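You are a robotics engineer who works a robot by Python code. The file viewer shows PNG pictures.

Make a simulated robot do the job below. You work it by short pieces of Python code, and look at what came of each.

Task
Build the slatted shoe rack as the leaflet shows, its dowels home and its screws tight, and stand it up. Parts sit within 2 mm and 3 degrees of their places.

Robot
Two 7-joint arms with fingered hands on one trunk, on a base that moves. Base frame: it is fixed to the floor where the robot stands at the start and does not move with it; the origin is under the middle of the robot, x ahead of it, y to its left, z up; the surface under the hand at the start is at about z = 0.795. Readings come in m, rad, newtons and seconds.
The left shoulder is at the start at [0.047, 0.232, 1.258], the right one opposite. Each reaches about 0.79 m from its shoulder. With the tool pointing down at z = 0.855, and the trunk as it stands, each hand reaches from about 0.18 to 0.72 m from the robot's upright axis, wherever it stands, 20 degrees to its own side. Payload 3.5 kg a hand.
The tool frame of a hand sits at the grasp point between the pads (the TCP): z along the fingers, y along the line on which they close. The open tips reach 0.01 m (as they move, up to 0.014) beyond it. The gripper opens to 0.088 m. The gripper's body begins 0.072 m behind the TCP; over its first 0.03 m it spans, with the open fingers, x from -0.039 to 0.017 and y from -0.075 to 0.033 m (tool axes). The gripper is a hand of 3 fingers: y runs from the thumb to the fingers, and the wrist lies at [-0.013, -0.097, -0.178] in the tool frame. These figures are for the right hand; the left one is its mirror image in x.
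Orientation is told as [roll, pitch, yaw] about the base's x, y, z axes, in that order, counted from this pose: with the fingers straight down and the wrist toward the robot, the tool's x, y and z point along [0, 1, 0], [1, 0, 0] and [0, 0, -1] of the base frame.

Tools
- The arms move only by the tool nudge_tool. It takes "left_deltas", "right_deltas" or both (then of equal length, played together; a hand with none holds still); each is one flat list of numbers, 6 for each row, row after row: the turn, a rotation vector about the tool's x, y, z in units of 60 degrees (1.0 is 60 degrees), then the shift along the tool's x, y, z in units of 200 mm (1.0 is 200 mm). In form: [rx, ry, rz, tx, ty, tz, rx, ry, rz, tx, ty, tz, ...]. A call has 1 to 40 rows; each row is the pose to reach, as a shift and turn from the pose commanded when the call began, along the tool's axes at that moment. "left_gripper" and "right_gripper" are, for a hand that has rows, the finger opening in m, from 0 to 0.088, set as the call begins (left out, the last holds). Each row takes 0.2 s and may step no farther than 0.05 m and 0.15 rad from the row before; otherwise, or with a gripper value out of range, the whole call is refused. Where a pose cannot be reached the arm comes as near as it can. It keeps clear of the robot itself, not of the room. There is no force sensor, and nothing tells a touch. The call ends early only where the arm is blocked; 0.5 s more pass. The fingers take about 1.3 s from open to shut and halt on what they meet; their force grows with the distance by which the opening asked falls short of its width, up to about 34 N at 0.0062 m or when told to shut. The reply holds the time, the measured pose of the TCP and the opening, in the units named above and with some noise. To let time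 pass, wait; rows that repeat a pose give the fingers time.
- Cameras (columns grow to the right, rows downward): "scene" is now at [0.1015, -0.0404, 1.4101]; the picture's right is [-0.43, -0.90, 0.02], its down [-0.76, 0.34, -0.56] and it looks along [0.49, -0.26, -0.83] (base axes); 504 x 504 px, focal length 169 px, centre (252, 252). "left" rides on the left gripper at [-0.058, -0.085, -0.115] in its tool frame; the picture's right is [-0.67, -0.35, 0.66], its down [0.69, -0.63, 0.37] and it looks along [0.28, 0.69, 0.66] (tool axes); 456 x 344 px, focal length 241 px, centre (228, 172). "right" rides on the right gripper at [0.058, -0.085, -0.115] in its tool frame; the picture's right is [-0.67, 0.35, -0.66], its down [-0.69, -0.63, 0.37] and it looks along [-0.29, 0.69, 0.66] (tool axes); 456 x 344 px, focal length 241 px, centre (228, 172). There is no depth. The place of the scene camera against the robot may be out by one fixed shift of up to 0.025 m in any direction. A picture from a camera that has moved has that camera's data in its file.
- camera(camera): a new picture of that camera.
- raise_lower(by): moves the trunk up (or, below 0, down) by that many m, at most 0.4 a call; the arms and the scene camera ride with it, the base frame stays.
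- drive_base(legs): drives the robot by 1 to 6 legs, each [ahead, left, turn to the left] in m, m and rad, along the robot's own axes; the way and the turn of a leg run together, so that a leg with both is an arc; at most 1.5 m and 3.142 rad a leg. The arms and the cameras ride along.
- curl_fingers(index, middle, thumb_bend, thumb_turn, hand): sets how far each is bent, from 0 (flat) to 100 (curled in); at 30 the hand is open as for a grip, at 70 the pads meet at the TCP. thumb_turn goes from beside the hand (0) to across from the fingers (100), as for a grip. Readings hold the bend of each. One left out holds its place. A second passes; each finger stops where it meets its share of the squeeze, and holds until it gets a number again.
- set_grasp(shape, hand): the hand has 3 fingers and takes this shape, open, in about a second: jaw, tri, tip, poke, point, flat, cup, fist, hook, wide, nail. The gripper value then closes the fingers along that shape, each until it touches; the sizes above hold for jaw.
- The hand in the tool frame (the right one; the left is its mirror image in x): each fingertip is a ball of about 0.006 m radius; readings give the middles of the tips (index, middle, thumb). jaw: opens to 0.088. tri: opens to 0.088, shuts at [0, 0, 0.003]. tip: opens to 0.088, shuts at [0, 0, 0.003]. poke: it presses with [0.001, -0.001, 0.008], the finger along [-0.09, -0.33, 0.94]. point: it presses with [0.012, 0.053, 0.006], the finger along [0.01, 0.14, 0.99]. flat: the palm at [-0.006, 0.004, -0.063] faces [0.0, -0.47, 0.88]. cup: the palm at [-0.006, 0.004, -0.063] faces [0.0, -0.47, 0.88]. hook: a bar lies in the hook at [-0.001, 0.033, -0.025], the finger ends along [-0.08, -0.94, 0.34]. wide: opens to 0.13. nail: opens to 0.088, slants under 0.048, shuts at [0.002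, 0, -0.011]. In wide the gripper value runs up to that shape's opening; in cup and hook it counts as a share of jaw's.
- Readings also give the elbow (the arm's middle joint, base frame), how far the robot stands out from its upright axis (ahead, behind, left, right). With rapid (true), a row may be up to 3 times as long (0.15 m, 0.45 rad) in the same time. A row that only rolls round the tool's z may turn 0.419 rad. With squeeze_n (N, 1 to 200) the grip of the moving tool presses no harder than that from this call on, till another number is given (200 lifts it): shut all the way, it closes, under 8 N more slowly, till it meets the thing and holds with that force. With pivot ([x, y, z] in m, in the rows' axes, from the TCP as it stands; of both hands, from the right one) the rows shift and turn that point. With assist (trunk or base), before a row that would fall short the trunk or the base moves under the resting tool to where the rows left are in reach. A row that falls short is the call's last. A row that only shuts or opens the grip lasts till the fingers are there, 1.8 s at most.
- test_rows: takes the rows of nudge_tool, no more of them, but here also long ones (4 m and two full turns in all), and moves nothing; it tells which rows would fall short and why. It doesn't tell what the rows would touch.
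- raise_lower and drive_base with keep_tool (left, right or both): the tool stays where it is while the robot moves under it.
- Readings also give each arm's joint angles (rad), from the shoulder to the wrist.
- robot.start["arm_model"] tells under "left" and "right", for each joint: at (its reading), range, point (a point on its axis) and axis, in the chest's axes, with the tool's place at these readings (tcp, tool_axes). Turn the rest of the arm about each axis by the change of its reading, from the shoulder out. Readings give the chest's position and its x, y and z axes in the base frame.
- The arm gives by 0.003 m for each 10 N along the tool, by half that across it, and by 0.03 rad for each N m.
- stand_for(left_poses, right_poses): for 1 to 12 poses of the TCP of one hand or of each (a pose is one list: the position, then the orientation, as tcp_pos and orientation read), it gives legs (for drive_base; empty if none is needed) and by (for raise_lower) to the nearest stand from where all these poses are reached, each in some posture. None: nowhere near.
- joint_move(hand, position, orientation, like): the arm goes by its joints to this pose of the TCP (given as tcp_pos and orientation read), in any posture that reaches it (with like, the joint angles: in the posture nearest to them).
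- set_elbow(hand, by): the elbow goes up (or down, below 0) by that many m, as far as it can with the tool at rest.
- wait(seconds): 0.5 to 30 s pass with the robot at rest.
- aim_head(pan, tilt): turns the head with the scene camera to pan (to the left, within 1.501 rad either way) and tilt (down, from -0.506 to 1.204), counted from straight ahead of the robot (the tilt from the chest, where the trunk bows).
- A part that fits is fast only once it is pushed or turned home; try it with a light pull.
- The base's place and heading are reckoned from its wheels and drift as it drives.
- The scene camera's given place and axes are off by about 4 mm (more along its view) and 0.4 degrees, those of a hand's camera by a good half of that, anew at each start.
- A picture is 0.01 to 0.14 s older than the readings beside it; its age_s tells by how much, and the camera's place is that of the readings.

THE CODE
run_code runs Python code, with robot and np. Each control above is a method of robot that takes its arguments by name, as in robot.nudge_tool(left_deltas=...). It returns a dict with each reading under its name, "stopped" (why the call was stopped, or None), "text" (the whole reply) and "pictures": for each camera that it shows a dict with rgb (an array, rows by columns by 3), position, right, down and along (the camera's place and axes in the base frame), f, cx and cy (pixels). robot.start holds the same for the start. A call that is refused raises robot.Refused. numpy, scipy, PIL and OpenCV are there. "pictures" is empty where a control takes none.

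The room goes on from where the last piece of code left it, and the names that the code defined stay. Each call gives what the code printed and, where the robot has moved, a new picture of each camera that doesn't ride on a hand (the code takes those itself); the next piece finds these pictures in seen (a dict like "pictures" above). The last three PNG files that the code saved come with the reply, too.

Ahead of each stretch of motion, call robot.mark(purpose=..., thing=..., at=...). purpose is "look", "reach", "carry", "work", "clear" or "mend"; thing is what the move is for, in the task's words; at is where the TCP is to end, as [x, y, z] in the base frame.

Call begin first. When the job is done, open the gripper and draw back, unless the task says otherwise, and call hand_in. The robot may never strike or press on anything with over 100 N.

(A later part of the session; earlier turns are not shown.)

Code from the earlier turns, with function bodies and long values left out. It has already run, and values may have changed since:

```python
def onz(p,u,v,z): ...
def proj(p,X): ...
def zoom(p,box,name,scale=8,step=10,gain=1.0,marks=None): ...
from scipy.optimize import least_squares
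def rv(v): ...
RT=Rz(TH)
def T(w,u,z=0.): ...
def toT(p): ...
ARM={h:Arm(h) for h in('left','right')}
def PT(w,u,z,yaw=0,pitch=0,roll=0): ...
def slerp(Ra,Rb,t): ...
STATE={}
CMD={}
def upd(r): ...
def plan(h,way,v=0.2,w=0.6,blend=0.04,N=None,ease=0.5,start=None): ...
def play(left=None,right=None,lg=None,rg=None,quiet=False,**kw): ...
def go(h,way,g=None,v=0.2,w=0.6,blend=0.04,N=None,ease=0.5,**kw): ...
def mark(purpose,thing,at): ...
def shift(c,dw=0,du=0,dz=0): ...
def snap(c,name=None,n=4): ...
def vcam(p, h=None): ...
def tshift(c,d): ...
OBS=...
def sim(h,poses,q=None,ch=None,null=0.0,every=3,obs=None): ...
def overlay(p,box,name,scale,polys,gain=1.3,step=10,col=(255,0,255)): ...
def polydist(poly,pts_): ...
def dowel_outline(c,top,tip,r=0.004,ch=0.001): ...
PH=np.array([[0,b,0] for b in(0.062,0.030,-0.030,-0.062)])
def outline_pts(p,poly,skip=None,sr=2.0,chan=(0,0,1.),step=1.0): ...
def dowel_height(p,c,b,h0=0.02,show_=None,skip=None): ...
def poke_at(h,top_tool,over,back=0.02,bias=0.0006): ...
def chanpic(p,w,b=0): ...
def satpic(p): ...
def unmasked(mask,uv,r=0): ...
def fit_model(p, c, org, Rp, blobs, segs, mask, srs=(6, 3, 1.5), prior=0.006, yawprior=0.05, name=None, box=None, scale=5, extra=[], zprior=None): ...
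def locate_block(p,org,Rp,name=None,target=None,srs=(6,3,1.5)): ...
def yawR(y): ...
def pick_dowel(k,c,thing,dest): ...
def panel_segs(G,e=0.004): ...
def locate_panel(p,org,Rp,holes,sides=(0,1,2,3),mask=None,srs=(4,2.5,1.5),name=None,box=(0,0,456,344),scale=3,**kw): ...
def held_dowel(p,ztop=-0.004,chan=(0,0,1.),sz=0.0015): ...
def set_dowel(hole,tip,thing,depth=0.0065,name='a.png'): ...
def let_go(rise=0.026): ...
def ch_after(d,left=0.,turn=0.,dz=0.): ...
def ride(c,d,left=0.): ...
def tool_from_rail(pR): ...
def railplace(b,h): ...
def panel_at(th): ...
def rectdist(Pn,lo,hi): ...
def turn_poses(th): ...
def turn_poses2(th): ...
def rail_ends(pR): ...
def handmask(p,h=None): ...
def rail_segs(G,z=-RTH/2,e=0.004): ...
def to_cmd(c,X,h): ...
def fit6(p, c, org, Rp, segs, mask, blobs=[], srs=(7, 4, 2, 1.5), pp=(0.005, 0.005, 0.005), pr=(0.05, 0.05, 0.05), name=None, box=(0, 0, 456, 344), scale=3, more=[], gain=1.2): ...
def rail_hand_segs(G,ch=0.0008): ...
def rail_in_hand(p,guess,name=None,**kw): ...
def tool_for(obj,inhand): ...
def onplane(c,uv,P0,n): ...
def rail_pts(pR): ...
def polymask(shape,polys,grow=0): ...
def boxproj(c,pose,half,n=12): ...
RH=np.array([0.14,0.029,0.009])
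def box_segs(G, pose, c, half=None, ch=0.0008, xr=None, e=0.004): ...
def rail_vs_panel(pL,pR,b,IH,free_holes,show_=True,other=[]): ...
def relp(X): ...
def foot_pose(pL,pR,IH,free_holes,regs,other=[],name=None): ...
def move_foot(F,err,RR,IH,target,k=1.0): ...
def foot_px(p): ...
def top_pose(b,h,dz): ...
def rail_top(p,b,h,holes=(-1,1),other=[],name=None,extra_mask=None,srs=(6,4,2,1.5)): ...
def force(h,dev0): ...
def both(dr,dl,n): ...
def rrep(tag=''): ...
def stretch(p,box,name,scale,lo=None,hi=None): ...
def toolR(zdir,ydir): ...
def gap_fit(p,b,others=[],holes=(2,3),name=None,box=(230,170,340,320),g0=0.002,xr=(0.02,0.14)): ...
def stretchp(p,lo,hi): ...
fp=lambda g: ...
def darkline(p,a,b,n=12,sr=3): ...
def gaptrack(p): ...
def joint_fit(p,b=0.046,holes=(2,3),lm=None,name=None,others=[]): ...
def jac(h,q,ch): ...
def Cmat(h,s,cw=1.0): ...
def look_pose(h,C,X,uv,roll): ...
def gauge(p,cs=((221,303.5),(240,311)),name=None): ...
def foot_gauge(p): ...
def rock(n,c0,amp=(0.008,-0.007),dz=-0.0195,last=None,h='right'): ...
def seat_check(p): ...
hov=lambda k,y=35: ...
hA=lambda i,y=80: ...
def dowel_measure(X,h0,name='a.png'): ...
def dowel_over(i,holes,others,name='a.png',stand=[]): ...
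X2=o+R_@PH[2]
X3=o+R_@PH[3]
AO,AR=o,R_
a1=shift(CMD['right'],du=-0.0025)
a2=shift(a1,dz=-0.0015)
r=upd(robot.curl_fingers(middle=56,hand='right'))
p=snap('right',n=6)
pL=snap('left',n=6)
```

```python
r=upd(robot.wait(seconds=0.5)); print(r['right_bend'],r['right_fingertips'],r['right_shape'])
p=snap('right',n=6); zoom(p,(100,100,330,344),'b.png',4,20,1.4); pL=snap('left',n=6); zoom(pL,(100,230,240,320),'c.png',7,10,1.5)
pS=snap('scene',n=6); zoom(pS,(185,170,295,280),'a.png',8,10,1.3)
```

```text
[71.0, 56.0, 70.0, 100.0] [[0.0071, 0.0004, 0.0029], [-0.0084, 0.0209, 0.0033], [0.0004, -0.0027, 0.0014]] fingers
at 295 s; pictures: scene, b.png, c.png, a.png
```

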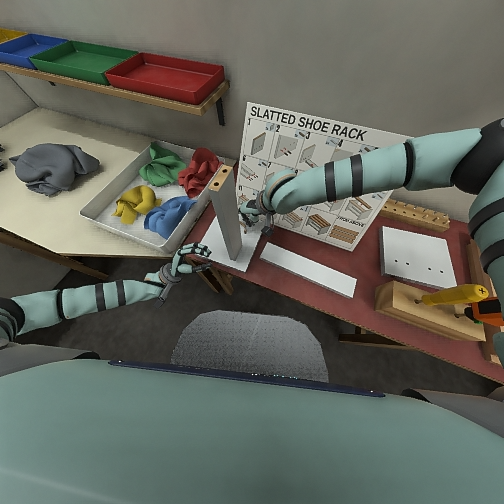

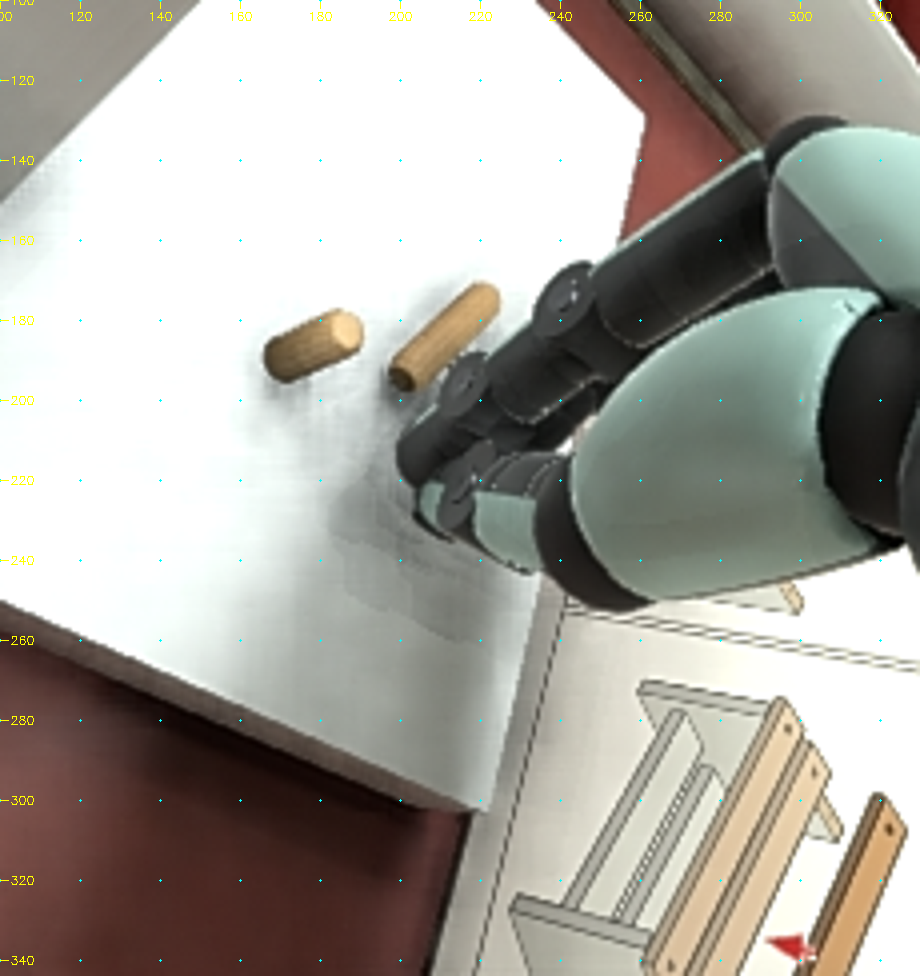

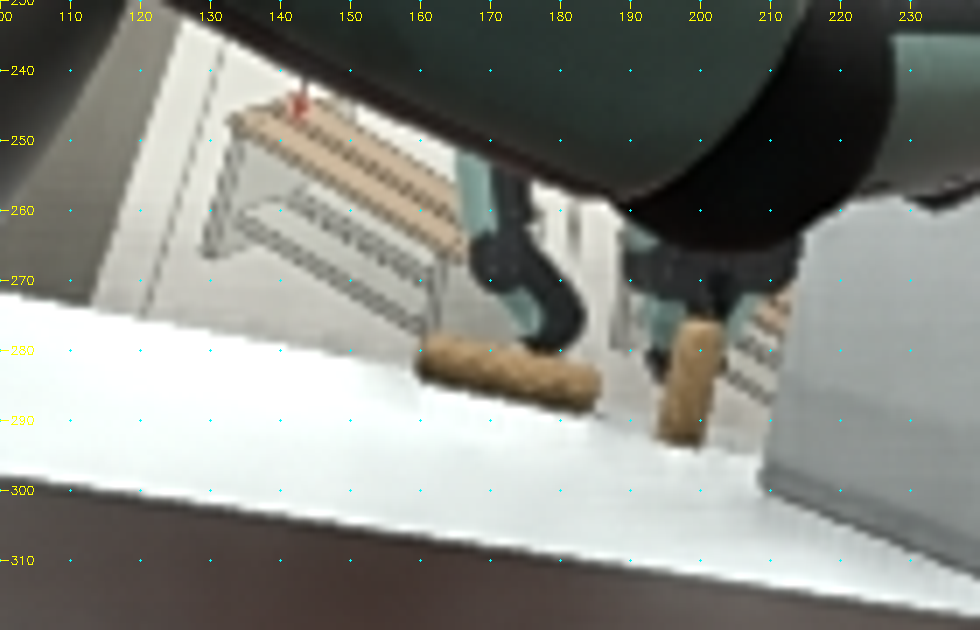

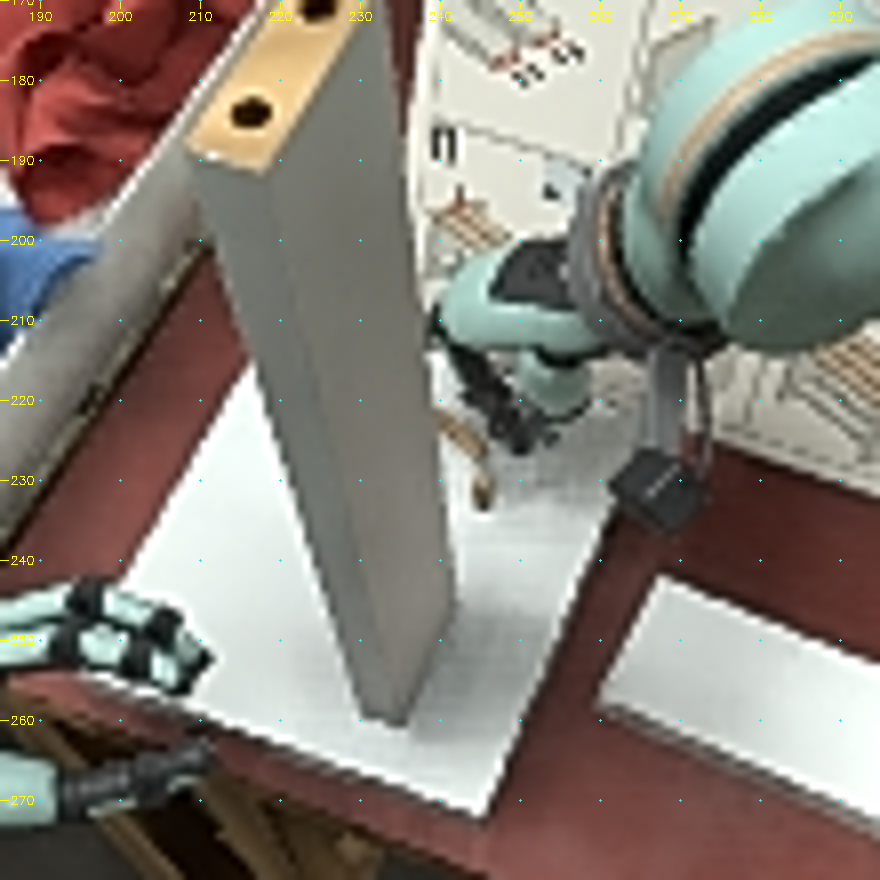

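```python
def lying(p,guess,z,name=None,skip=None):
    c=vcam(p); x=np.array(guess,float)
    ends=lambda x:(T(x[0]-0.015*np.cos(x[2]),x[1]-0.015*np.sin(x[2]),z+0.004),T(x[0]+0.015*np.cos(x[2]),x[1]+0.015*np.sin(x[2]),z+0.004))
    for sr in(5,3,1.5):
        E=outline_pts(p,dowel_outline(c,*ends(x)),sr=sr,skip=skip)
        s=least_squares(lambda x:polydist(dowel_outline(c,*ends(x)),E)/0.4,x,loss='soft_l1',x_scale=[1e-3,1e-3,.05]); x=s.x
    if name:
        u,v=proj(c,T(x[0],x[1],z)).astype(int); overlay(p,(u-35,v-35,u+35,v+35),name,12,[dowel_outline(c,*ends(x))],gain=1.1)
    print('lying',x[:2].round(4),'dir %.1f'%np.degrees(x[2]),'rms %.2f'%(np.std(s.fun)*.4),len(E)); return x
c=vcam(p); e1=toT(onz(c,201.5,193.5,0.817)); e2=toT(onz(c,222,174,0.817)); g0=[(e1[0]+e2[0])/2,(e1[1]+e2[1])/2,np.arctan2(*(e2-e1)[1::-1])]; print(e1,e2)
xD=lying(p,g0,0.813); p=snap('right',n=6); xD=lying(p,xD,0.813,'a.png'); print(toT(X2),toT(X3))
```

```text
[0.47519404 0.20083682 0.817     ] [0.48575386 0.22691247 0.817     ]
lying [0.4802 0.2129] dir 68.7 rms 0.29 70
lying [0.4803 0.2129] dir 68.7 rms 0.28 70
[0.4547521  0.18910577 0.81295765] [0.48673566 0.19013142 0.81295765]
at 295 s; pictures: a.png
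```

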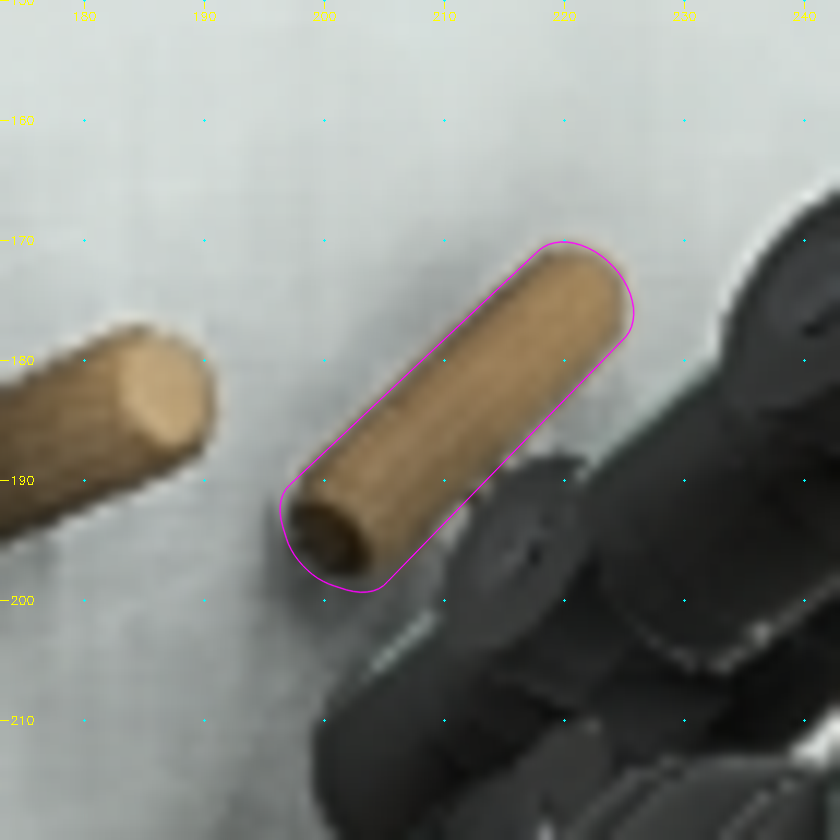

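```python
print([ (k,v) for k,v in STATE.items() if 'allow' in k]); print(ARM['right'].lo if hasattr(ARM['right'],'lo') else [k for k in vars(ARM['right'])])
print(robot.start['arm_model']['right'])
for y in(130,145,159):
    P_=PT(0.483,0.22,0.815,y); up_=PT(0.48,0.19,0.86,100); pl=plan('right',[up_,shift(P_,dz=0.03),P_]); print('yaw',y); sim('right',pl,every=30)
```

```text
[]
['q0', 'lim', 'p', 'a', 'tcp', 'R', 'K']
{'at': [0.01257, 2.54818, -0.46059, 2.37661, 0.79796, -0.17541, 1.71217], 'range': [[-1.15192, 2.96706], [-0.40143, 2.56563], [-2.56563, 2.56563], [0.03491, 2.51327], [-2.86234, 2.86234], [-2.86234, 2.86234], [-3.00197, 3.00197]], 'point': [[0.0374, -0.1714, 0.0013], [0.0377, -0.2388, 0.0014], [0.0368, -0.2892, 0.0764], [0.0608, -0.4174, 0.2445], [0.1371, -0.4225, 0.1865], [0.2596, -0.3934, 0.0384], [0.2953, -0.3935, -0.0034]], 'axis': [[-0.0007, -0.9549, 0.2968], [-0.9999, -0.0036, -0.014], [-0.0096, -0.558, 0.8298], [0.4347, 0.7449, 0.506], [0.6305, 0.1494, -0.7617], [0.9768, 0.1221, 0.1759], [0.6491, -0.0011, -0.7607]], 'slides': [False, False, False, False, False, False, False], 'tcp': [0.3671, -0.381, -0.1332], 'tool_axes': [[0.0001, 1.0, -0.0013], [0.9982, -0.0001, 0.0606], [0.0606, -0.0013, -0.9982]]}
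yaw 130
0 [0.485 0.182 0.832] e0.000 [ 1.67  0.66 -1.75  1.77  1.21 -0.67  0.83] m0.74 elb [ 0.49 -0.16  1.15] {'yellow': 0.132, 'orange': 0.164, 'rail1': 0.032, 'leaf': 0.04, 'body': 0.242}
10 [0.483 0.22  0.815] e0.000 [ 1.49  0.41 -1.47  1.18  2.38 -1.1  -0.87] m0.48 elb [ 0.48 -0.11  1.08] {'yellow': 0.122, 'orange': 0.171, 'rail1': 0.048, 'leaf': 0.027, 'body': 0.313}
yaw 145
0 [0.485 0.182 0.832] e0.000 [ 1.67  0.66 -1.75  1.77  1.21 -0.66  0.83] m0.74 elb [ 0.49 -0.16  1.15] {'yellow': 0.132, 'orange': 0.164, 'rail1': 0.032, 'leaf': 0.04, 'body': 0.242}
12 [0.483 0.22  0.815] e0.000 [ 1.5   0.31 -1.43  0.99  2.53 -1.38 -1.08] m0.34 elb [ 0.46 -0.08  1.07] {'yellow': 0.136, 'orange': 0.186, 'rail1': 0.041, 'leaf': 0.015, 'body': 0.306}
yaw 159
0 [0.485 0.182 0.832] e0.000 [ 1.67  0.66 -1.75  1.77  1.21 -0.66  0.83] m0.74 elb [ 0.49 -0.16  1.15] {'yellow': 0.132, 'orange': 0.164, 'rail1': 0.032, 'leaf': 0.04, 'body': 0.242}
14 [0.483 0.22  0.815] e0.000 [ 1.52  0.19 -1.41  0.79  2.64 -1.64 -1.24] m0.23 elb [ 0.45 -0.05  1.07] {'yellow': 0.154, 'orange': 0.202, 'rail1': 0.035, 'leaf': 0.008, 'body': 0.301}
at 295 s; pictures: none, as the robot has not moved
```

```python
Wx=RT@np.array([1.,0,0])
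def leanR(yaw,lean): # lean toward the tool's +x (deg)
    return yawR(yaw)@rv([0,-np.radians(lean),0])
Rp_=leanR(-32,20); print('z',toT(Rp_[:,2]).round(2),'x',toT(Rp_[:,0]).round(2))
dd=T(np.cos(xD[2]),np.sin(xD[2]),0); pin=T(xD[0],xD[1],0.817)+dd*0.008
NP=np.array([-0.002,0,-0.011])
pickL=(pin-Rp_@NP,Rp_); hovL=shift(pickL,dz=0.04)
OBS['tray']=(T(0.33,0.42,0.85),T(0.6,0.42,0.85),0.05)
OBS['rail1']=(AO+AR@[0,0.066,0],AO+AR@[0,0.066,0.28],0.011); OBS['rail1b']=(AO+AR@[0,0.026,0],AO+AR@[0,0.026,0.28],0.011)
obsL={k:OBS[k] for k in('tray','rail1','rail1b')}
plL=plan('left',[(T(0.31,0.27,0.93),slerp(CMD['left'][1],Rp_,0.3)),(T(0.40,0.29,0.93),slerp(CMD['left'][1],Rp_,0.75)),shift(hovL,du=0.01,dz=0.02),hovL],v=0.2,blend=0.04); qL=sim('left',plL,every=2,obs=obsL)
HL=(T(0.49,0.225,0.885),rv(Wx*np.radians(-55))@yawR(0)); print('left to offer'); sim('left',plan('left',[shift(pickL,dz=0.03),HL],start=pickL),q=qL,obs=obsL,every=2)
D=HL[1]@np.array([-np.cos(np.radians(20)),0,np.sin(np.radians(20))]); topH=HL[0]+HL[1]@NP+D*0.023
for psi in(30,50,70):
    RR_=rv(Wx*np.radians(55))@yawR(psi); HR=(topH-D*0.003,RR_); waitR=tshift(HR,[0,0,-0.075]); print('psi',psi,toT(HR[0]).round(3))
    sim('right',plan('right',[shift(CMD['right'],dz=0.03),waitR,HR]),every=4)
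```

```text
z [-0.18 -0.29 -0.94] x [ 0.5   0.8  -0.34]
0 [0.308 0.235 0.876] e0.000 [ 0.29  1.07 -1.1   1.88  0.26  1.28  0.48] m0.64 elb [0.02 0.52 0.96] {'tray': 0.027, 'rail1': 0.046, 'rail1b': 0.077, 'leaf': 0.218, 'body': 0.115}
2 [0.309 0.251 0.901] e0.000 [ 0.34  1.28 -1.09  2.05  0.38  1.08  0.55] m0.47 elb [0.01 0.55 1.02] {'tray': 0.025, 'rail1': 0.057, 'rail1b': 0.085, 'leaf': 0.228, 'body': 0.148}
4 [0.318 0.268 0.925] e0.000 [ 0.46  1.5  -1.09  2.18  0.49  0.84  0.71] m0.33 elb [0.02 0.56 1.09] {'tray': 0.03, 'rail1': 0.066, 'rail1b': 0.089, 'leaf': 0.232, 'body': 0.192}
6 [0.346 0.278 0.93 ] e0.000 [ 0.7   1.58 -1.16  2.2   0.42  0.57  1.03] m0.31 elb [0.04 0.57 1.13] {'tray': 0.037, 'rail1': 0.067, 'rail1b': 0.079, 'leaf': 0.21, 'body': 0.211}
8 [0.38  0.285 0.93 ] e0.000 [ 1.14  1.57 -1.45  2.16  0.09  0.38  1.57] m0.35 elb [0.07 0.57 1.16] {'tray': 0.056, 'rail1': 0.076, 'rail1b': 0.074, 'leaf': 0.177, 'body': 0.23}
10 [0.421 0.274 0.913] e0.000 [ 1.65  1.39 -1.9   2.05 -0.24  0.27  2.06] m0.46 elb [0.15 0.55 1.2 ] {'tray': 0.071, 'rail1': 0.082, 'rail1b': 0.063, 'leaf': 0.126, 'body': 0.246}
12 [0.473 0.234 0.871] e0.000 [ 1.9   0.99 -2.17  1.84 -0.26  0.19  2.3 ] m0.40 elb [0.25 0.48 1.22] {'tray': 0.082, 'rail1': 0.058, 'rail1b': 0.053, 'leaf': 0.055, 'body': 0.27}
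14 [0.482 0.219 0.846] e0.000 [ 1.88  0.88 -2.18  1.78 -0.24  0.15  2.33] m0.38 elb [0.28 0.46 1.21] {'tray': 0.077, 'rail1': 0.045, 'rail1b': 0.033, 'leaf': 0.034, 'body': 0.275}
left to offer
0 [0.482 0.219 0.814] e0.000 [ 1.78  0.85 -2.15  1.72 -0.25  0.13  2.3 ] m0.42 elb [0.28 0.46 1.18] {'tray': 0.049, 'rail1': 0.044, 'rail1b': 0.032, 'leaf': 0.018, 'body': 0.275}
2 [0.484 0.22  0.845] e0.000 [ 1.78  0.94 -2.09  1.77 -0.2   0.16  2.33] m0.48 elb [0.26 0.48 1.19] {'tray': 0.059, 'rail1': 0.051, 'rail1b': 0.04, 'leaf': 0.03, 'body': 0.28}
4 [0.486 0.222 0.859] e0.000 [ 1.65  1.03 -1.94  1.8  -0.13  0.15  2.37] m0.62 elb [0.24 0.5  1.17] {'tray': 0.047, 'rail1': 0.061, 'rail1b': 0.05, 'leaf': 0.034, 'body': 0.284}
6 [0.488 0.223 0.873] e0.000 [ 1.5   1.11 -1.78  1.83 -0.04  0.11  2.4 ] m0.60 elb [0.22 0.52 1.14] {'tray': 0.036, 'rail1': 0.07, 'rail1b': 0.06, 'leaf': 0.037, 'body': 0.287}
8 [0.49  0.225 0.884] e0.000 [ 1.36  1.14 -1.63  1.87  0.03  0.07  2.44] m0.56 elb [0.2  0.53 1.12] {'tray': 0.029, 'rail1': 0.076, 'rail1b': 0.061, 'leaf': 0.041, 'body': 0.288}
9 [0.49  0.225 0.885] e0.000 [ 1.34  1.15 -1.61  1.87  0.04  0.06  2.45] m0.56 elb [0.19 0.53 1.12] {'tray': 0.029, 'rail1': 0.076, 'rail1b': 0.06, 'leaf': 0.041, 'body': 0.288}
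psi 30 [0.49  0.216 0.904]
0 [0.486 0.182 0.837] e0.000 [ 1.68  0.66 -1.74  1.79  1.2  -0.69  0.87] m0.72 elb [ 0.49 -0.16  1.15] {'yellow': 0.134, 'orange': 0.165, 'rail1': 0.055, 'tray': 0.137, 'rail1b': 0.044, 'leaf': 0.043, 'body': 0.24}
4 [0.487 0.175 0.884] e0.000 [ 1.52  0.85 -1.54  1.96  0.94 -0.67  1.22] m0.55 elb [ 0.49 -0.23  1.13] {'yellow': 0.094, 'orange': 0.115, 'rail1': 0.071, 'tray': 0.169, 'rail1b': 0.059, 'leaf': 0.065, 'body': 0.226}
8 [0.488 0.165 0.914] e0.000 [ 1.15  0.92 -1.21  2.11  0.57 -0.73  1.64] m0.40 elb [ 0.46 -0.29  1.05] {'yellow': 0.012, 'orange': 0.024, 'rail1': 0.086, 'tray': 0.198, 'rail1b': 0.066, 'leaf': 0.074, 'body': 0.212}
12 [0.49  0.165 0.938] e0.000 [ 0.77  0.78 -0.91  2.19  0.24 -0.84  1.97] m0.33 elb [ 0.41 -0.3   0.96] {'yellow': -0.062, 'orange': -0.017, 'rail1': 0.084, 'tray': 0.206, 'rail1b': 0.061, 'leaf': 0.078, 'body': 0.19}
15 [0.49  0.216 0.904] e0.000 [ 0.75  0.57 -0.95  2.    0.08 -0.81  1.98] m0.52 elb [ 0.39 -0.25  0.92] {'yellow': -0.033, 'orange': 0.037, 'rail1': 0.034, 'tray': 0.146, 'rail1b': 0.03, 'leaf': 0.061, 'body': 0.203}
psi 50 [0.49  0.216 0.904]
0 [0.486 0.182 0.838] e0.000 [ 1.68  0.66 -1.74  1.79  1.2  -0.69  0.87] m0.72 elb [ 0.49 -0.16  1.15] {'yellow': 0.134, 'orange': 0.165, 'rail1': 0.055, 'tray': 0.137, 'rail1b': 0.044, 'leaf': 0.043, 'body': 0.239}
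4 [0.487 0.173 0.889] e0.000 [ 1.46  0.88 -1.5   1.98  0.86 -0.6   1.16] m0.53 elb [ 0.49 -0.24  1.12] {'yellow': 0.081, 'orange': 0.099, 'rail1': 0.083, 'tray': 0.175, 'rail1b': 0.06, 'leaf': 0.068, 'body': 0.224}
8 [0.489 0.162 0.925] e0.000 [ 0.97  0.92 -1.07  2.11  0.41 -0.52  1.44] m0.41 elb [ 0.44 -0.31  1.02] {'yellow': -0.022, 'orange': -0.015, 'rail1': 0.103, 'tray': 0.204, 'rail1b': 0.068, 'leaf': 0.084, 'body': 0.208}
12 [0.49  0.21  0.909] e0.000 [ 0.69  0.59 -0.87  1.94  0.07 -0.43  1.48] m0.57 elb [ 0.38 -0.26  0.91] {'yellow': -0.039, 'orange': 0.023, 'rail1': 0.061, 'tray': 0.153, 'rail1b': 0.042, 'leaf': 0.072, 'body': 0.22}
13 [0.49  0.216 0.904] e0.000 [ 0.69  0.57 -0.88  1.92  0.05 -0.42  1.48] m0.60 elb [ 0.38 -0.26  0.91] {'yellow': -0.034, 'orange': 0.03, 'rail1': 0.055, 'tray': 0.146, 'rail1b': 0.04, 'leaf': 0.07, 'body': 0.22}
psi 70 [0.49  0.216 0.904]
0 [0.486 0.182 0.838] e0.000 [ 1.68  0.66 -1.74  1.79  1.2  -0.69  0.87] m0.72 elb [ 0.49 -0.16  1.15] {'yellow': 0.134, 'orange': 0.165, 'rail1': 0.055, 'tray': 0.137, 'rail1b': 0.043, 'leaf': 0.043, 'body': 0.239}
4 [0.487 0.172 0.893] e0.000 [ 1.44  0.9  -1.49  1.99  0.81 -0.5   1.02] m0.53 elb [ 0.48 -0.25  1.11] {'yellow': 0.076, 'orange': 0.092, 'rail1': 0.096, 'tray': 0.178, 'rail1b': 0.06, 'leaf': 0.069, 'body': 0.225}
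8 [0.489 0.16  0.933] e0.000 [ 0.92  0.93 -1.03  2.04  0.37 -0.22  1.08] m0.47 elb [ 0.43 -0.32  1.01] {'yellow': -0.03, 'orange': -0.029, 'rail1': 0.107, 'tray': 0.208, 'rail1b': 0.069, 'leaf': 0.087, 'body': 0.216}
12 [0.49  0.216 0.904] e0.000 [ 0.76  0.63 -0.93  1.82  0.19 -0.07  0.98] m0.70 elb [ 0.4  -0.26  0.93] {'yellow': -0.05, 'orange': 0.021, 'rail1': 0.079, 'tray': 0.146, 'rail1b': 0.051, 'leaf': 0.07, 'body': 0.222}
at 295 s; pictures: none, as the robot has not moved
```

```python
OBS['tray']=(T(0.33,0.42,0.84),T(0.6,0.42,0.84),0.05); obsL={k:OBS[k] for k in('tray','rail1','rail1b')}
HL=(T(0.485,0.25,0.955),leanR(30,90)); midL=(T(0.487,0.245,0.93),leanR(-15,55))
plO=plan('left',[shift(pickL,dz=0.03),midL,HL],start=pickL); sim('left',plO,q=qL,obs=obsL,every=2)
D=HL[1]@np.array([-np.cos(np.radians(20)),0,np.sin(np.radians(20))]); topH=HL[0]+HL[1]@NP+D*0.023
def alignR(D,yaw): R0=yawR(yaw); ax=np.cross(R0[:,2],-D); return rv(ax/np.linalg.norm(ax)*np.arccos(-D@R0[:,2]))@R0
for psi in(80,100):
    HR=(topH-D*0.003,alignR(D,psi)); waitR=(T(0.475,0.10,0.93),yawR(85)); print('psi',psi,toT(HR[0]).round(3))
    sim('right',plan('right',[shift(CMD['right'],dz=0.03),waitR,(T(0.49,0.15,1.0),slerp(waitR[1],HR[1],0.7)),tshift(HR,[0,0,-0.03]),HR]),every=2)
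```

```text
0 [0.482 0.219 0.814] e0.000 [ 1.78  0.85 -2.15  1.72 -0.25  0.13  2.3 ] m0.42 elb [0.28 0.46 1.18] {'tray': 0.058, 'rail1': 0.044, 'rail1b': 0.032, 'leaf': 0.018, 'body': 0.275}
2 [0.483 0.224 0.856] e0.000 [ 1.79  0.96 -2.08  1.75 -0.23  0.26  2.3 ] m0.49 elb [0.26 0.48 1.19] {'tray': 0.074, 'rail1': 0.061, 'rail1b': 0.049, 'leaf': 0.035, 'body': 0.286}
4 [0.485 0.234 0.889] e0.000 [ 1.7   1.06 -1.95  1.73 -0.16  0.41  2.29] m0.61 elb [0.24 0.5  1.18] {'tray': 0.074, 'rail1': 0.088, 'rail1b': 0.072, 'leaf': 0.046, 'body': 0.3}
6 [0.486 0.242 0.919] e0.000 [ 1.61  1.15 -1.84  1.73 -0.06  0.5   2.29] m0.71 elb [0.21 0.52 1.17] {'tray': 0.073, 'rail1': 0.111, 'rail1b': 0.077, 'leaf': 0.057, 'body': 0.311}
8 [0.487 0.246 0.935] e0.000 [ 1.42  1.22 -1.64  1.81  0.13  0.4   2.25] m0.71 elb [0.18 0.54 1.14] {'tray': 0.06, 'rail1': 0.109, 'rail1b': 0.08, 'leaf': 0.066, 'body': 0.307}
10 [0.486 0.247 0.941] e0.000 [ 1.09  1.24 -1.3   1.91  0.35  0.22  2.12] m0.60 elb [0.15 0.55 1.09] {'tray': 0.039, 'rail1': 0.101, 'rail1b': 0.078, 'leaf': 0.074, 'body': 0.293}
12 [0.486 0.248 0.947] e0.000 [ 0.68  1.13 -0.86  2.    0.48  0.01  2.03] m0.52 elb [0.1  0.54 1.01] {'tray': 0.022, 'rail1': 0.093, 'rail1b': 0.07, 'leaf': 0.082, 'body': 0.277}
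14 [0.485 0.25  0.953] e0.000 [ 0.39  0.88 -0.55  2.07  0.45 -0.18  2.03] m0.45 elb [0.06 0.5  0.93] {'tray': 0.014, 'rail1': 0.084, 'rail1b': 0.062, 'leaf': 0.091, 'body': 0.252}
16 [0.485 0.25  0.955] e0.000 [ 0.31  0.77 -0.47  2.09  0.41 -0.25  2.04] m0.42 elb [0.05 0.47 0.91] {'tray': 0.015, 'rail1': 0.08, 'rail1b': 0.058, 'leaf': 0.094, 'body': 0.236}
psi 80 [0.483 0.254 0.976]
0 [0.486 0.182 0.837] e0.000 [ 1.68  0.66 -1.74  1.79  1.2  -0.69  0.87] m0.72 elb [ 0.49 -0.16  1.15] {'yellow': 0.134, 'orange': 0.165, 'rail1': 0.055, 'tray': 0.138, 'rail1b': 0.044, 'leaf': 0.043, 'body': 0.24}
2 [0.482 0.153 0.885] e0.000 [ 1.77  0.81 -1.74  1.93  1.34 -0.66  0.77] m0.58 elb [ 0.49 -0.2   1.19] {'yellow': 0.146, 'orange': 0.165, 'rail1': 0.085, 'tray': 0.179, 'rail1b': 0.047, 'leaf': 0.07, 'body': 0.224}
4 [0.479 0.114 0.945] e0.000 [ 1.86  1.04 -1.74  2.05  1.68 -0.56  0.43] m0.46 elb [ 0.47 -0.26  1.23] {'yellow': 0.158, 'orange': 0.161, 'rail1': 0.099, 'tray': 0.242, 'rail1b': 0.063, 'leaf': 0.102, 'body': 0.209}
6 [0.489 0.166 0.997] e0.000 [ 1.85  0.99 -1.62  1.92  1.93 -0.49  0.29] m0.59 elb [ 0.48 -0.24  1.23] {'yellow': 0.159, 'orange': 0.166, 'rail1': 0.106, 'tray': 0.234, 'rail1b': 0.067, 'leaf': 0.12, 'body': 0.228}
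8 [0.487 0.239 0.999] e0.000 [ 1.85  0.78 -1.61  1.74  1.9  -0.42  0.35] m0.78 elb [ 0.49 -0.18  1.21] {'yellow': 0.165, 'orange': 0.184, 'rail1': 0.06, 'tray': 0.176, 'rail1b': 0.034, 'leaf': 0.122, 'body': 0.249}
10 [0.483 0.254 0.976] e0.000 [ 1.84  0.72 -1.65  1.7   1.82 -0.35  0.39] m0.81 elb [ 0.49 -0.16  1.2 ] {'yellow': 0.164, 'orange': 0.187, 'rail1': 0.049, 'tray': 0.15, 'rail1b': 0.021, 'leaf': 0.114, 'body': 0.253}
psi 100 [0.483 0.254 0.976]
0 [0.486 0.182 0.838] e0.000 [ 1.68  0.66 -1.74  1.79  1.2  -0.69  0.87] m0.72 elb [ 0.49 -0.16  1.15] {'yellow': 0.134, 'orange': 0.165, 'rail1': 0.055, 'tray': 0.138, 'rail1b': 0.043, 'leaf': 0.043, 'body': 0.239}
2 [0.482 0.151 0.886] e0.000 [ 1.78  0.82 -1.75  1.94  1.35 -0.66  0.76] m0.58 elb [ 0.49 -0.2   1.19] {'yellow': 0.146, 'orange': 0.165, 'rail1': 0.086, 'tray': 0.181, 'rail1b': 0.048, 'leaf': 0.071, 'body': 0.223}
4 [0.479 0.115 0.947] e0.000 [ 1.86  1.04 -1.74  2.03  1.78 -0.54  0.27] m0.48 elb [ 0.47 -0.26  1.23] {'yellow': 0.158, 'orange': 0.161, 'rail1': 0.097, 'tray': 0.243, 'rail1b': 0.061, 'leaf': 0.103, 'body': 0.213}
6 [0.489 0.163 0.996] e0.000 [ 1.74  0.98 -1.5   1.84  2.26 -0.63 -0.22] m0.60 elb [ 0.48 -0.25  1.2 ] {'yellow': 0.141, 'orange': 0.148, 'rail1': 0.099, 'tray': 0.236, 'rail1b': 0.059, 'leaf': 0.12, 'body': 0.243}
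8 [0.487 0.238 0.999] e0.000 [ 1.68  0.74 -1.39  1.6   2.35 -0.67 -0.35] m0.51 elb [ 0.49 -0.18  1.17] {'yellow': 0.137, 'orange': 0.162, 'rail1': 0.095, 'tray': 0.177, 'rail1b': 0.066, 'leaf': 0.109, 'body': 0.273}
10 [0.483 0.254 0.976] e0.000 [ 1.65  0.68 -1.4   1.55  2.32 -0.64 -0.38] m0.54 elb [ 0.49 -0.17  1.15] {'yellow': 0.132, 'orange': 0.162, 'rail1': 0.083, 'tray': 0.15, 'rail1b': 0.053, 'leaf': 0.099, 'body': 0.278}
at 295 s; pictures: none, as the robot has not moved
```

```python
waitR=(T(0.475,0.10,0.925),yawR(85))
mark('mend','dowel 4',waitR[0])
go('right',[shift(CMD['right'],dz=0.018)],v=0.08,quiet=True)
go('right',[shift(CMD['right'],du=-0.01,dz=0.02),waitR],g=0.018,v=0.2); print(STATE['right_shape'],STATE['right_bend'],STATE['right_fingertips'])
r=upd(robot.set_grasp(shape='nail',hand='left')); print(r['left_shape'],r['left_fingertips'],r['left_bend'])
p=snap('right'); zoom(p,(0,0,456,344),'a.png',2,50,1.2)
```

```text
right t=297.9 T [0.4746 0.1007 0.925 ] rpy [-0.3  0.2 84.6] dev mm [-0.4  0.7  0. ] deg [-0.25 -0.26 -0.39] grip 0.0164 elb [ 0.48 -0.26  1.22] q [ 1.83  1.04 -1.74  2.1   1.55 -0.62  0.55] 
tri [62.0, 62.0, 64.0, 100.0] [[0.0067, 0.0155, 0.0029], [-0.0066, 0.0144, 0.0035], [-0.0003, -0.0143, 0.0031]]
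nail [[-0.0006, 0.0489, 0.0022], [0.0082, -0.0026, -0.0372], [-0.0006, -0.0497, 0.0022]] [30.0, 91.0, 33.0, 98.0]
at 299 s; pictures: scene, a.png
```

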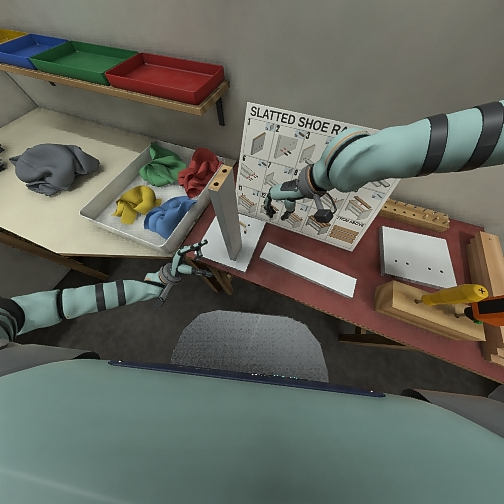

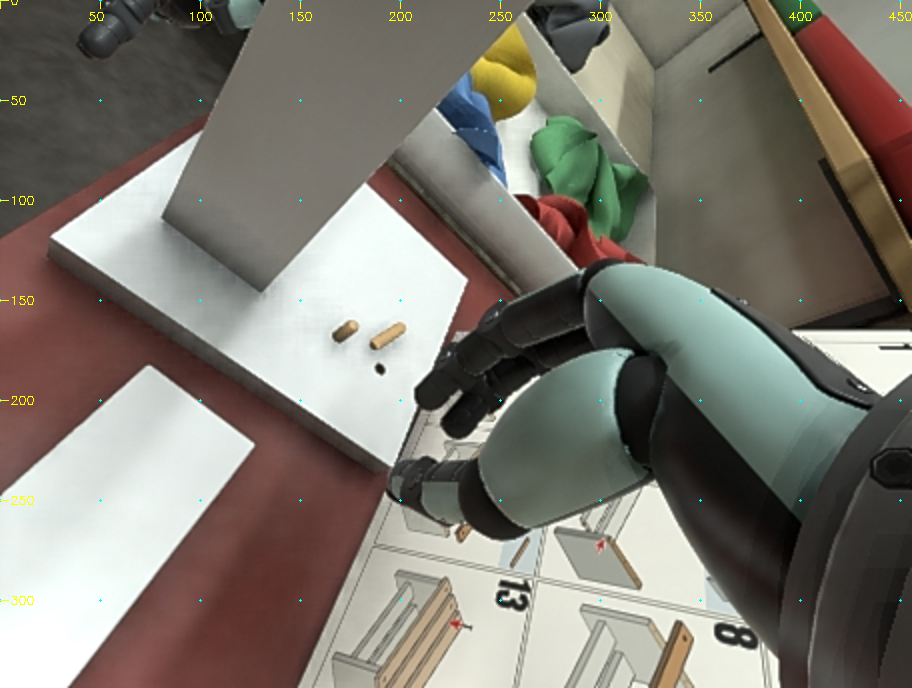

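```python
mark('mend','dowel 4',hovL[0])
play(left=plL,lg=0.018); print(STATE['left_fingertips'],STATE['left_bend'])
pL=snap('left',n=6); zoom(pL,(130,120,330,320),'b.png',5,10,1.2); p=snap('right'); zoom(p,(120,60,300,220),'a.png',5,20,1.2)
```

```text
left t=303.0 T [0.4816 0.2173 0.8462] rpy [-20.2  -0.6 -32.2] dev mm [-0.6 -1.5  0.2] deg [-0.45 -0.4  -0.22] grip 0.0178 elb [0.28 0.46 1.22] q [ 1.88  0.9  -2.18  1.8  -0.2   0.14  2.28] 
[[-0.0016, 0.0149, -0.0101], [0.008, -0.0029, -0.0391], [-0.0024, -0.0155, -0.013]] [71.0, 93.0, 50.0, 100.0]
at 303 s; pictures: scene, b.png, a.png
```

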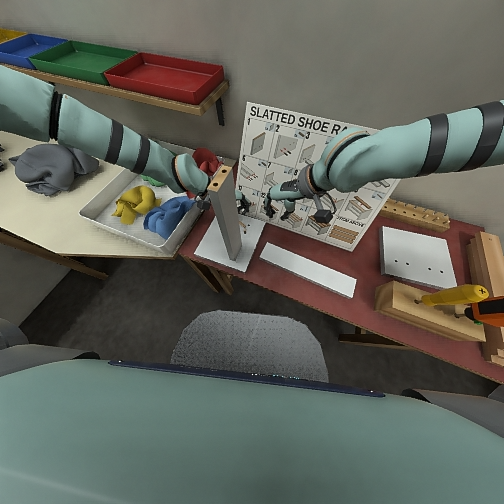

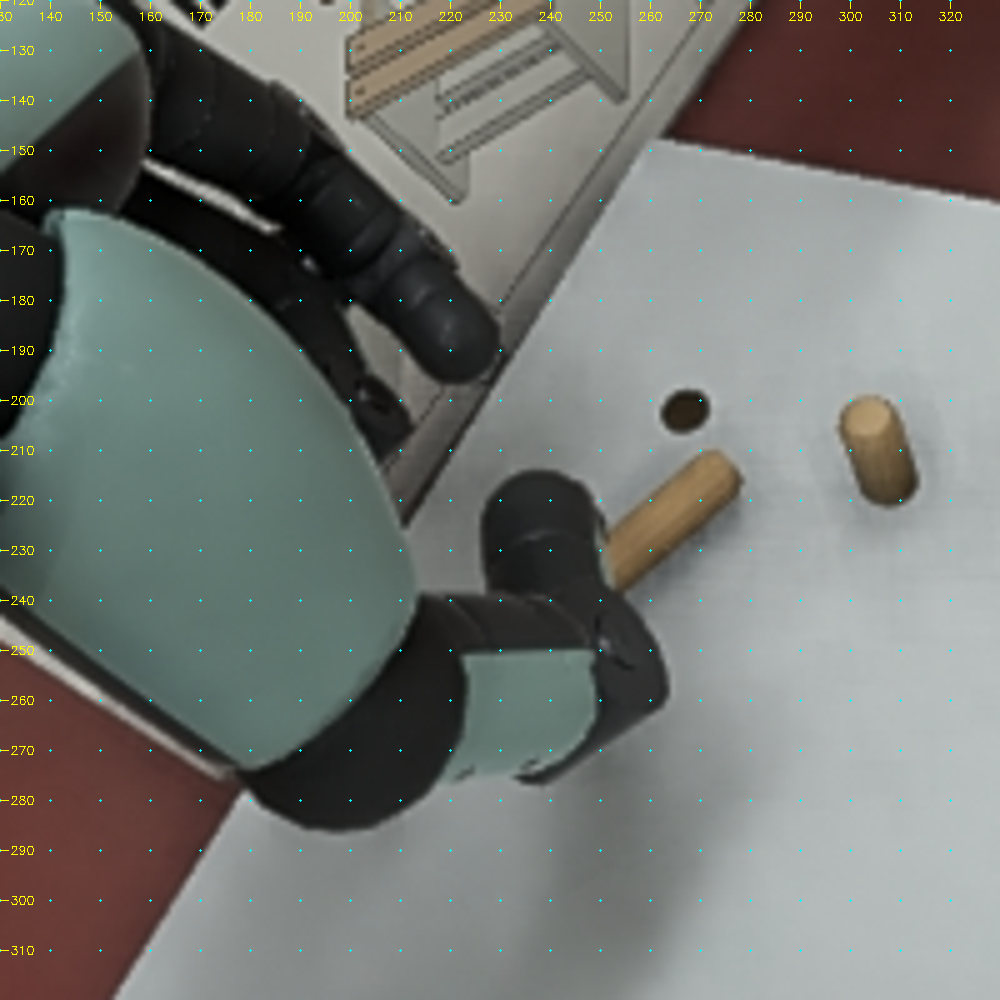

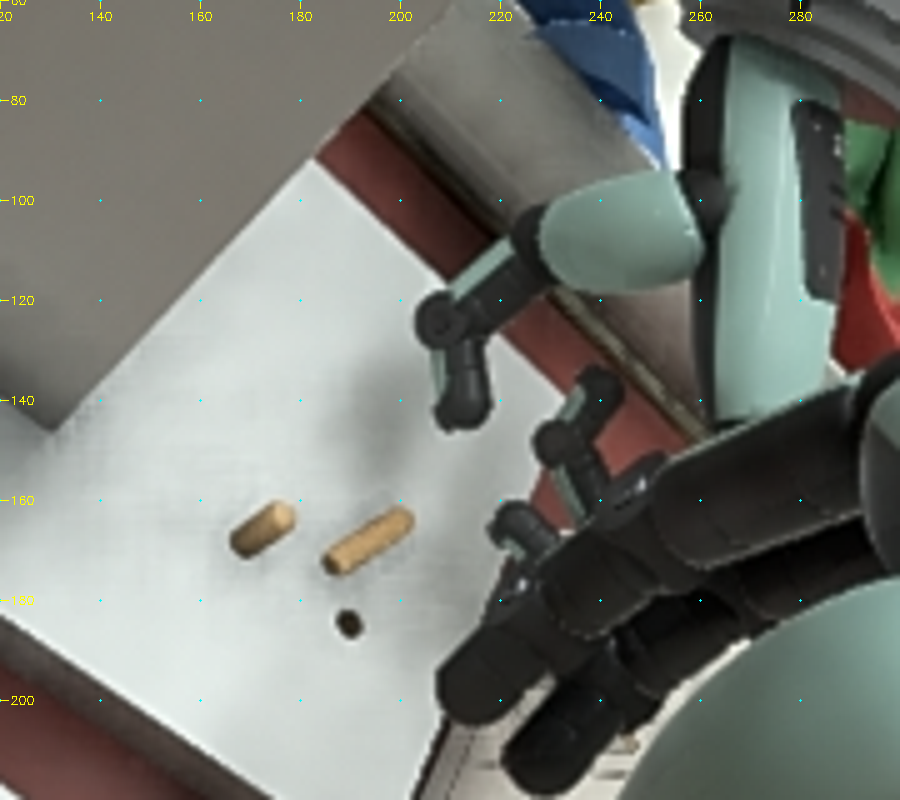

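```python
cL=vcam(pL); m=handmask(pL)|polymask(pL['rgb'].shape,[np.array([[180,210],[255,205],[268,260],[240,285],[170,290]])],3)|polymask(pL['rgb'].shape,[boxproj(cL,railplace(0.046,0),RH)],8)
G=chanpic(pL,(0,0.5,0.5)); sg=panel_segs(G)
oL,RL=fit_model(pL,cL,AO,AR,[(PH[3],chanpic(pL,(0.33,0.33,0.34)),0.004,0.15)],sg,m,srs=(7,4,2.5,1.5),name='a.png',box=(0,0,456,344),scale=2)
b,h,s=dowel_height(pL,cL,oL+RL@PH[2],0.0173); print('dowel3 base off',(toT(b-(oL+RL@PH[2]))*1e3).round(1),h)
xL=lying(pL,xD+np.r_[toT(oL-AO)[:2],0],oL[2],'b.png',skip=lambda a:a[0]<254)
# relative to the panel in the right camera
cR,oR,RR=locate_panel(p,AO,AR,[3],mask=handmask(p)|polymask(p['rgb'].shape,[boxproj(vcam(p),railplace(0.046,0),RH),np.array([[200,90],[290,60],[290,200],[205,200]])],6),srs=(6,4,2.5,1.5)); xR=lying(p,xD,oR[2]); print('R->L',xR[:2]+toT(oL+RL@PH[3]-oR-RR@PH[3])[:2])
```

```text
fit [0.4235 0.1899 0.8153] yaw 92.20 sd mm [0.26 0.4  0.53] blobs [[0.0, -0.0]] edges [(24, 0.1), (9, -0.1)]
dowel3 base off [ 0.4 -0.1  0. ] 0.016842351488951506
lying [0.4785 0.213 ] dir 68.7 rms 0.18 67
 fit [0.4247 0.1885 0.8137] yaw 91.93 sd mm [0.1  0.23 0.33] blobs [[-0.0, 0.1]] edges [(24, 0.0), (24, -0.0)]
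lying [0.4796 0.2115] dir 68.8 rms 0.29 51
R->L [0.47836467 0.21313141]
at 303 s; pictures: a.png, b.png
```

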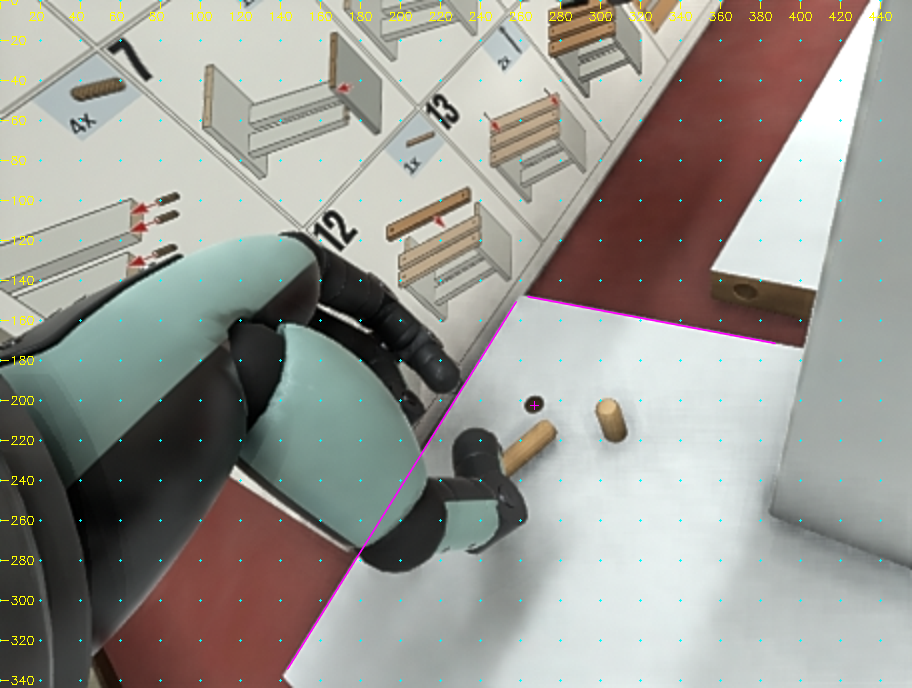

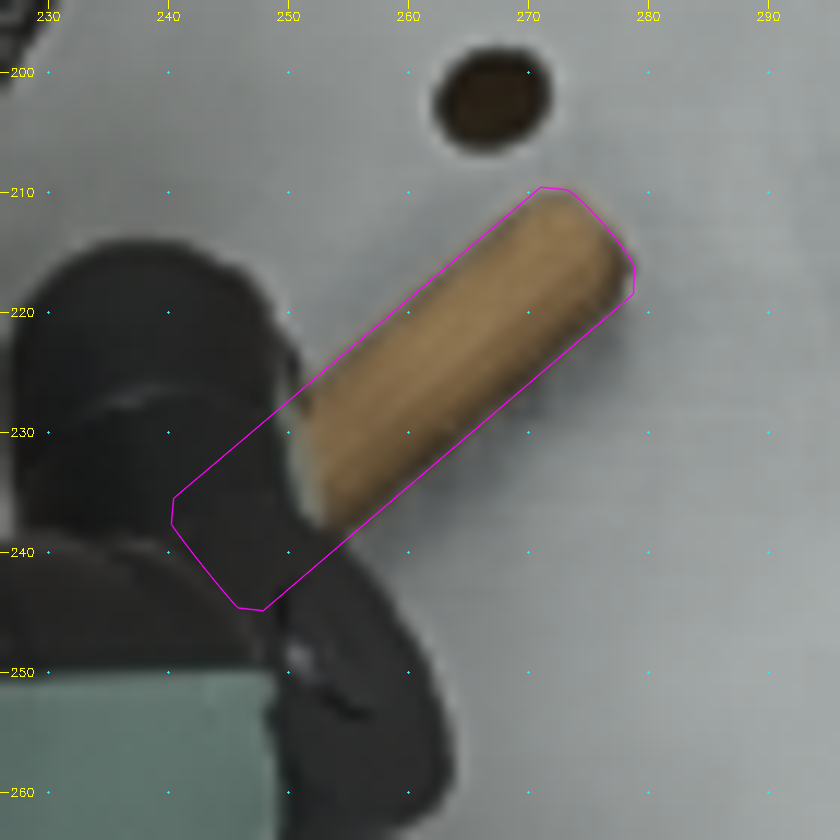

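```python
t=np.array(STATE['left_fingertips']); mid=(t[0]+t[2])/2
dd=T(np.cos(xL[2]),np.sin(xL[2]),0); pin=T(xL[0],xL[1],oL[2]+0.0042)+dd*0.0075
Rp_=leanR(-27,20); off=CMD['left'][0]-cL['tool'][0]
pickL=(pin-Rp_@mid+off,Rp_); print(toT(pickL[0]))
mark('mend','dowel 4',pickL[0])
go('left',[shift(pickL,dz=0.012),pickL],v=0.04,blend=0.004); print(STATE['left_fingertips'])
pL=snap('left',n=4); zoom(pL,(190,150,290,270),'b.png',8,10,1.3); p=snap('right'); zoom(p,(160,130,240,200),'a.png',12,10,1.2)
```

```text
[0.48108651 0.21946328 0.80769964]
left t=304.8 T [0.4817 0.2194 0.809 ] rpy [-20.   -0.2 -27.2] dev mm [ 0.6 -0.   1.3] deg [-0.1  -0.21 -0.23] grip 0.0178 elb [0.28 0.46 1.19] q [ 1.79  0.86 -2.17  1.79 -0.15  0.    2.31] 
[[-0.0016, 0.0149, -0.0101], [0.008, -0.0029, -0.0391], [-0.0024, -0.0155, -0.013]]
at 305 s; pictures: scene, b.png, a.png
```

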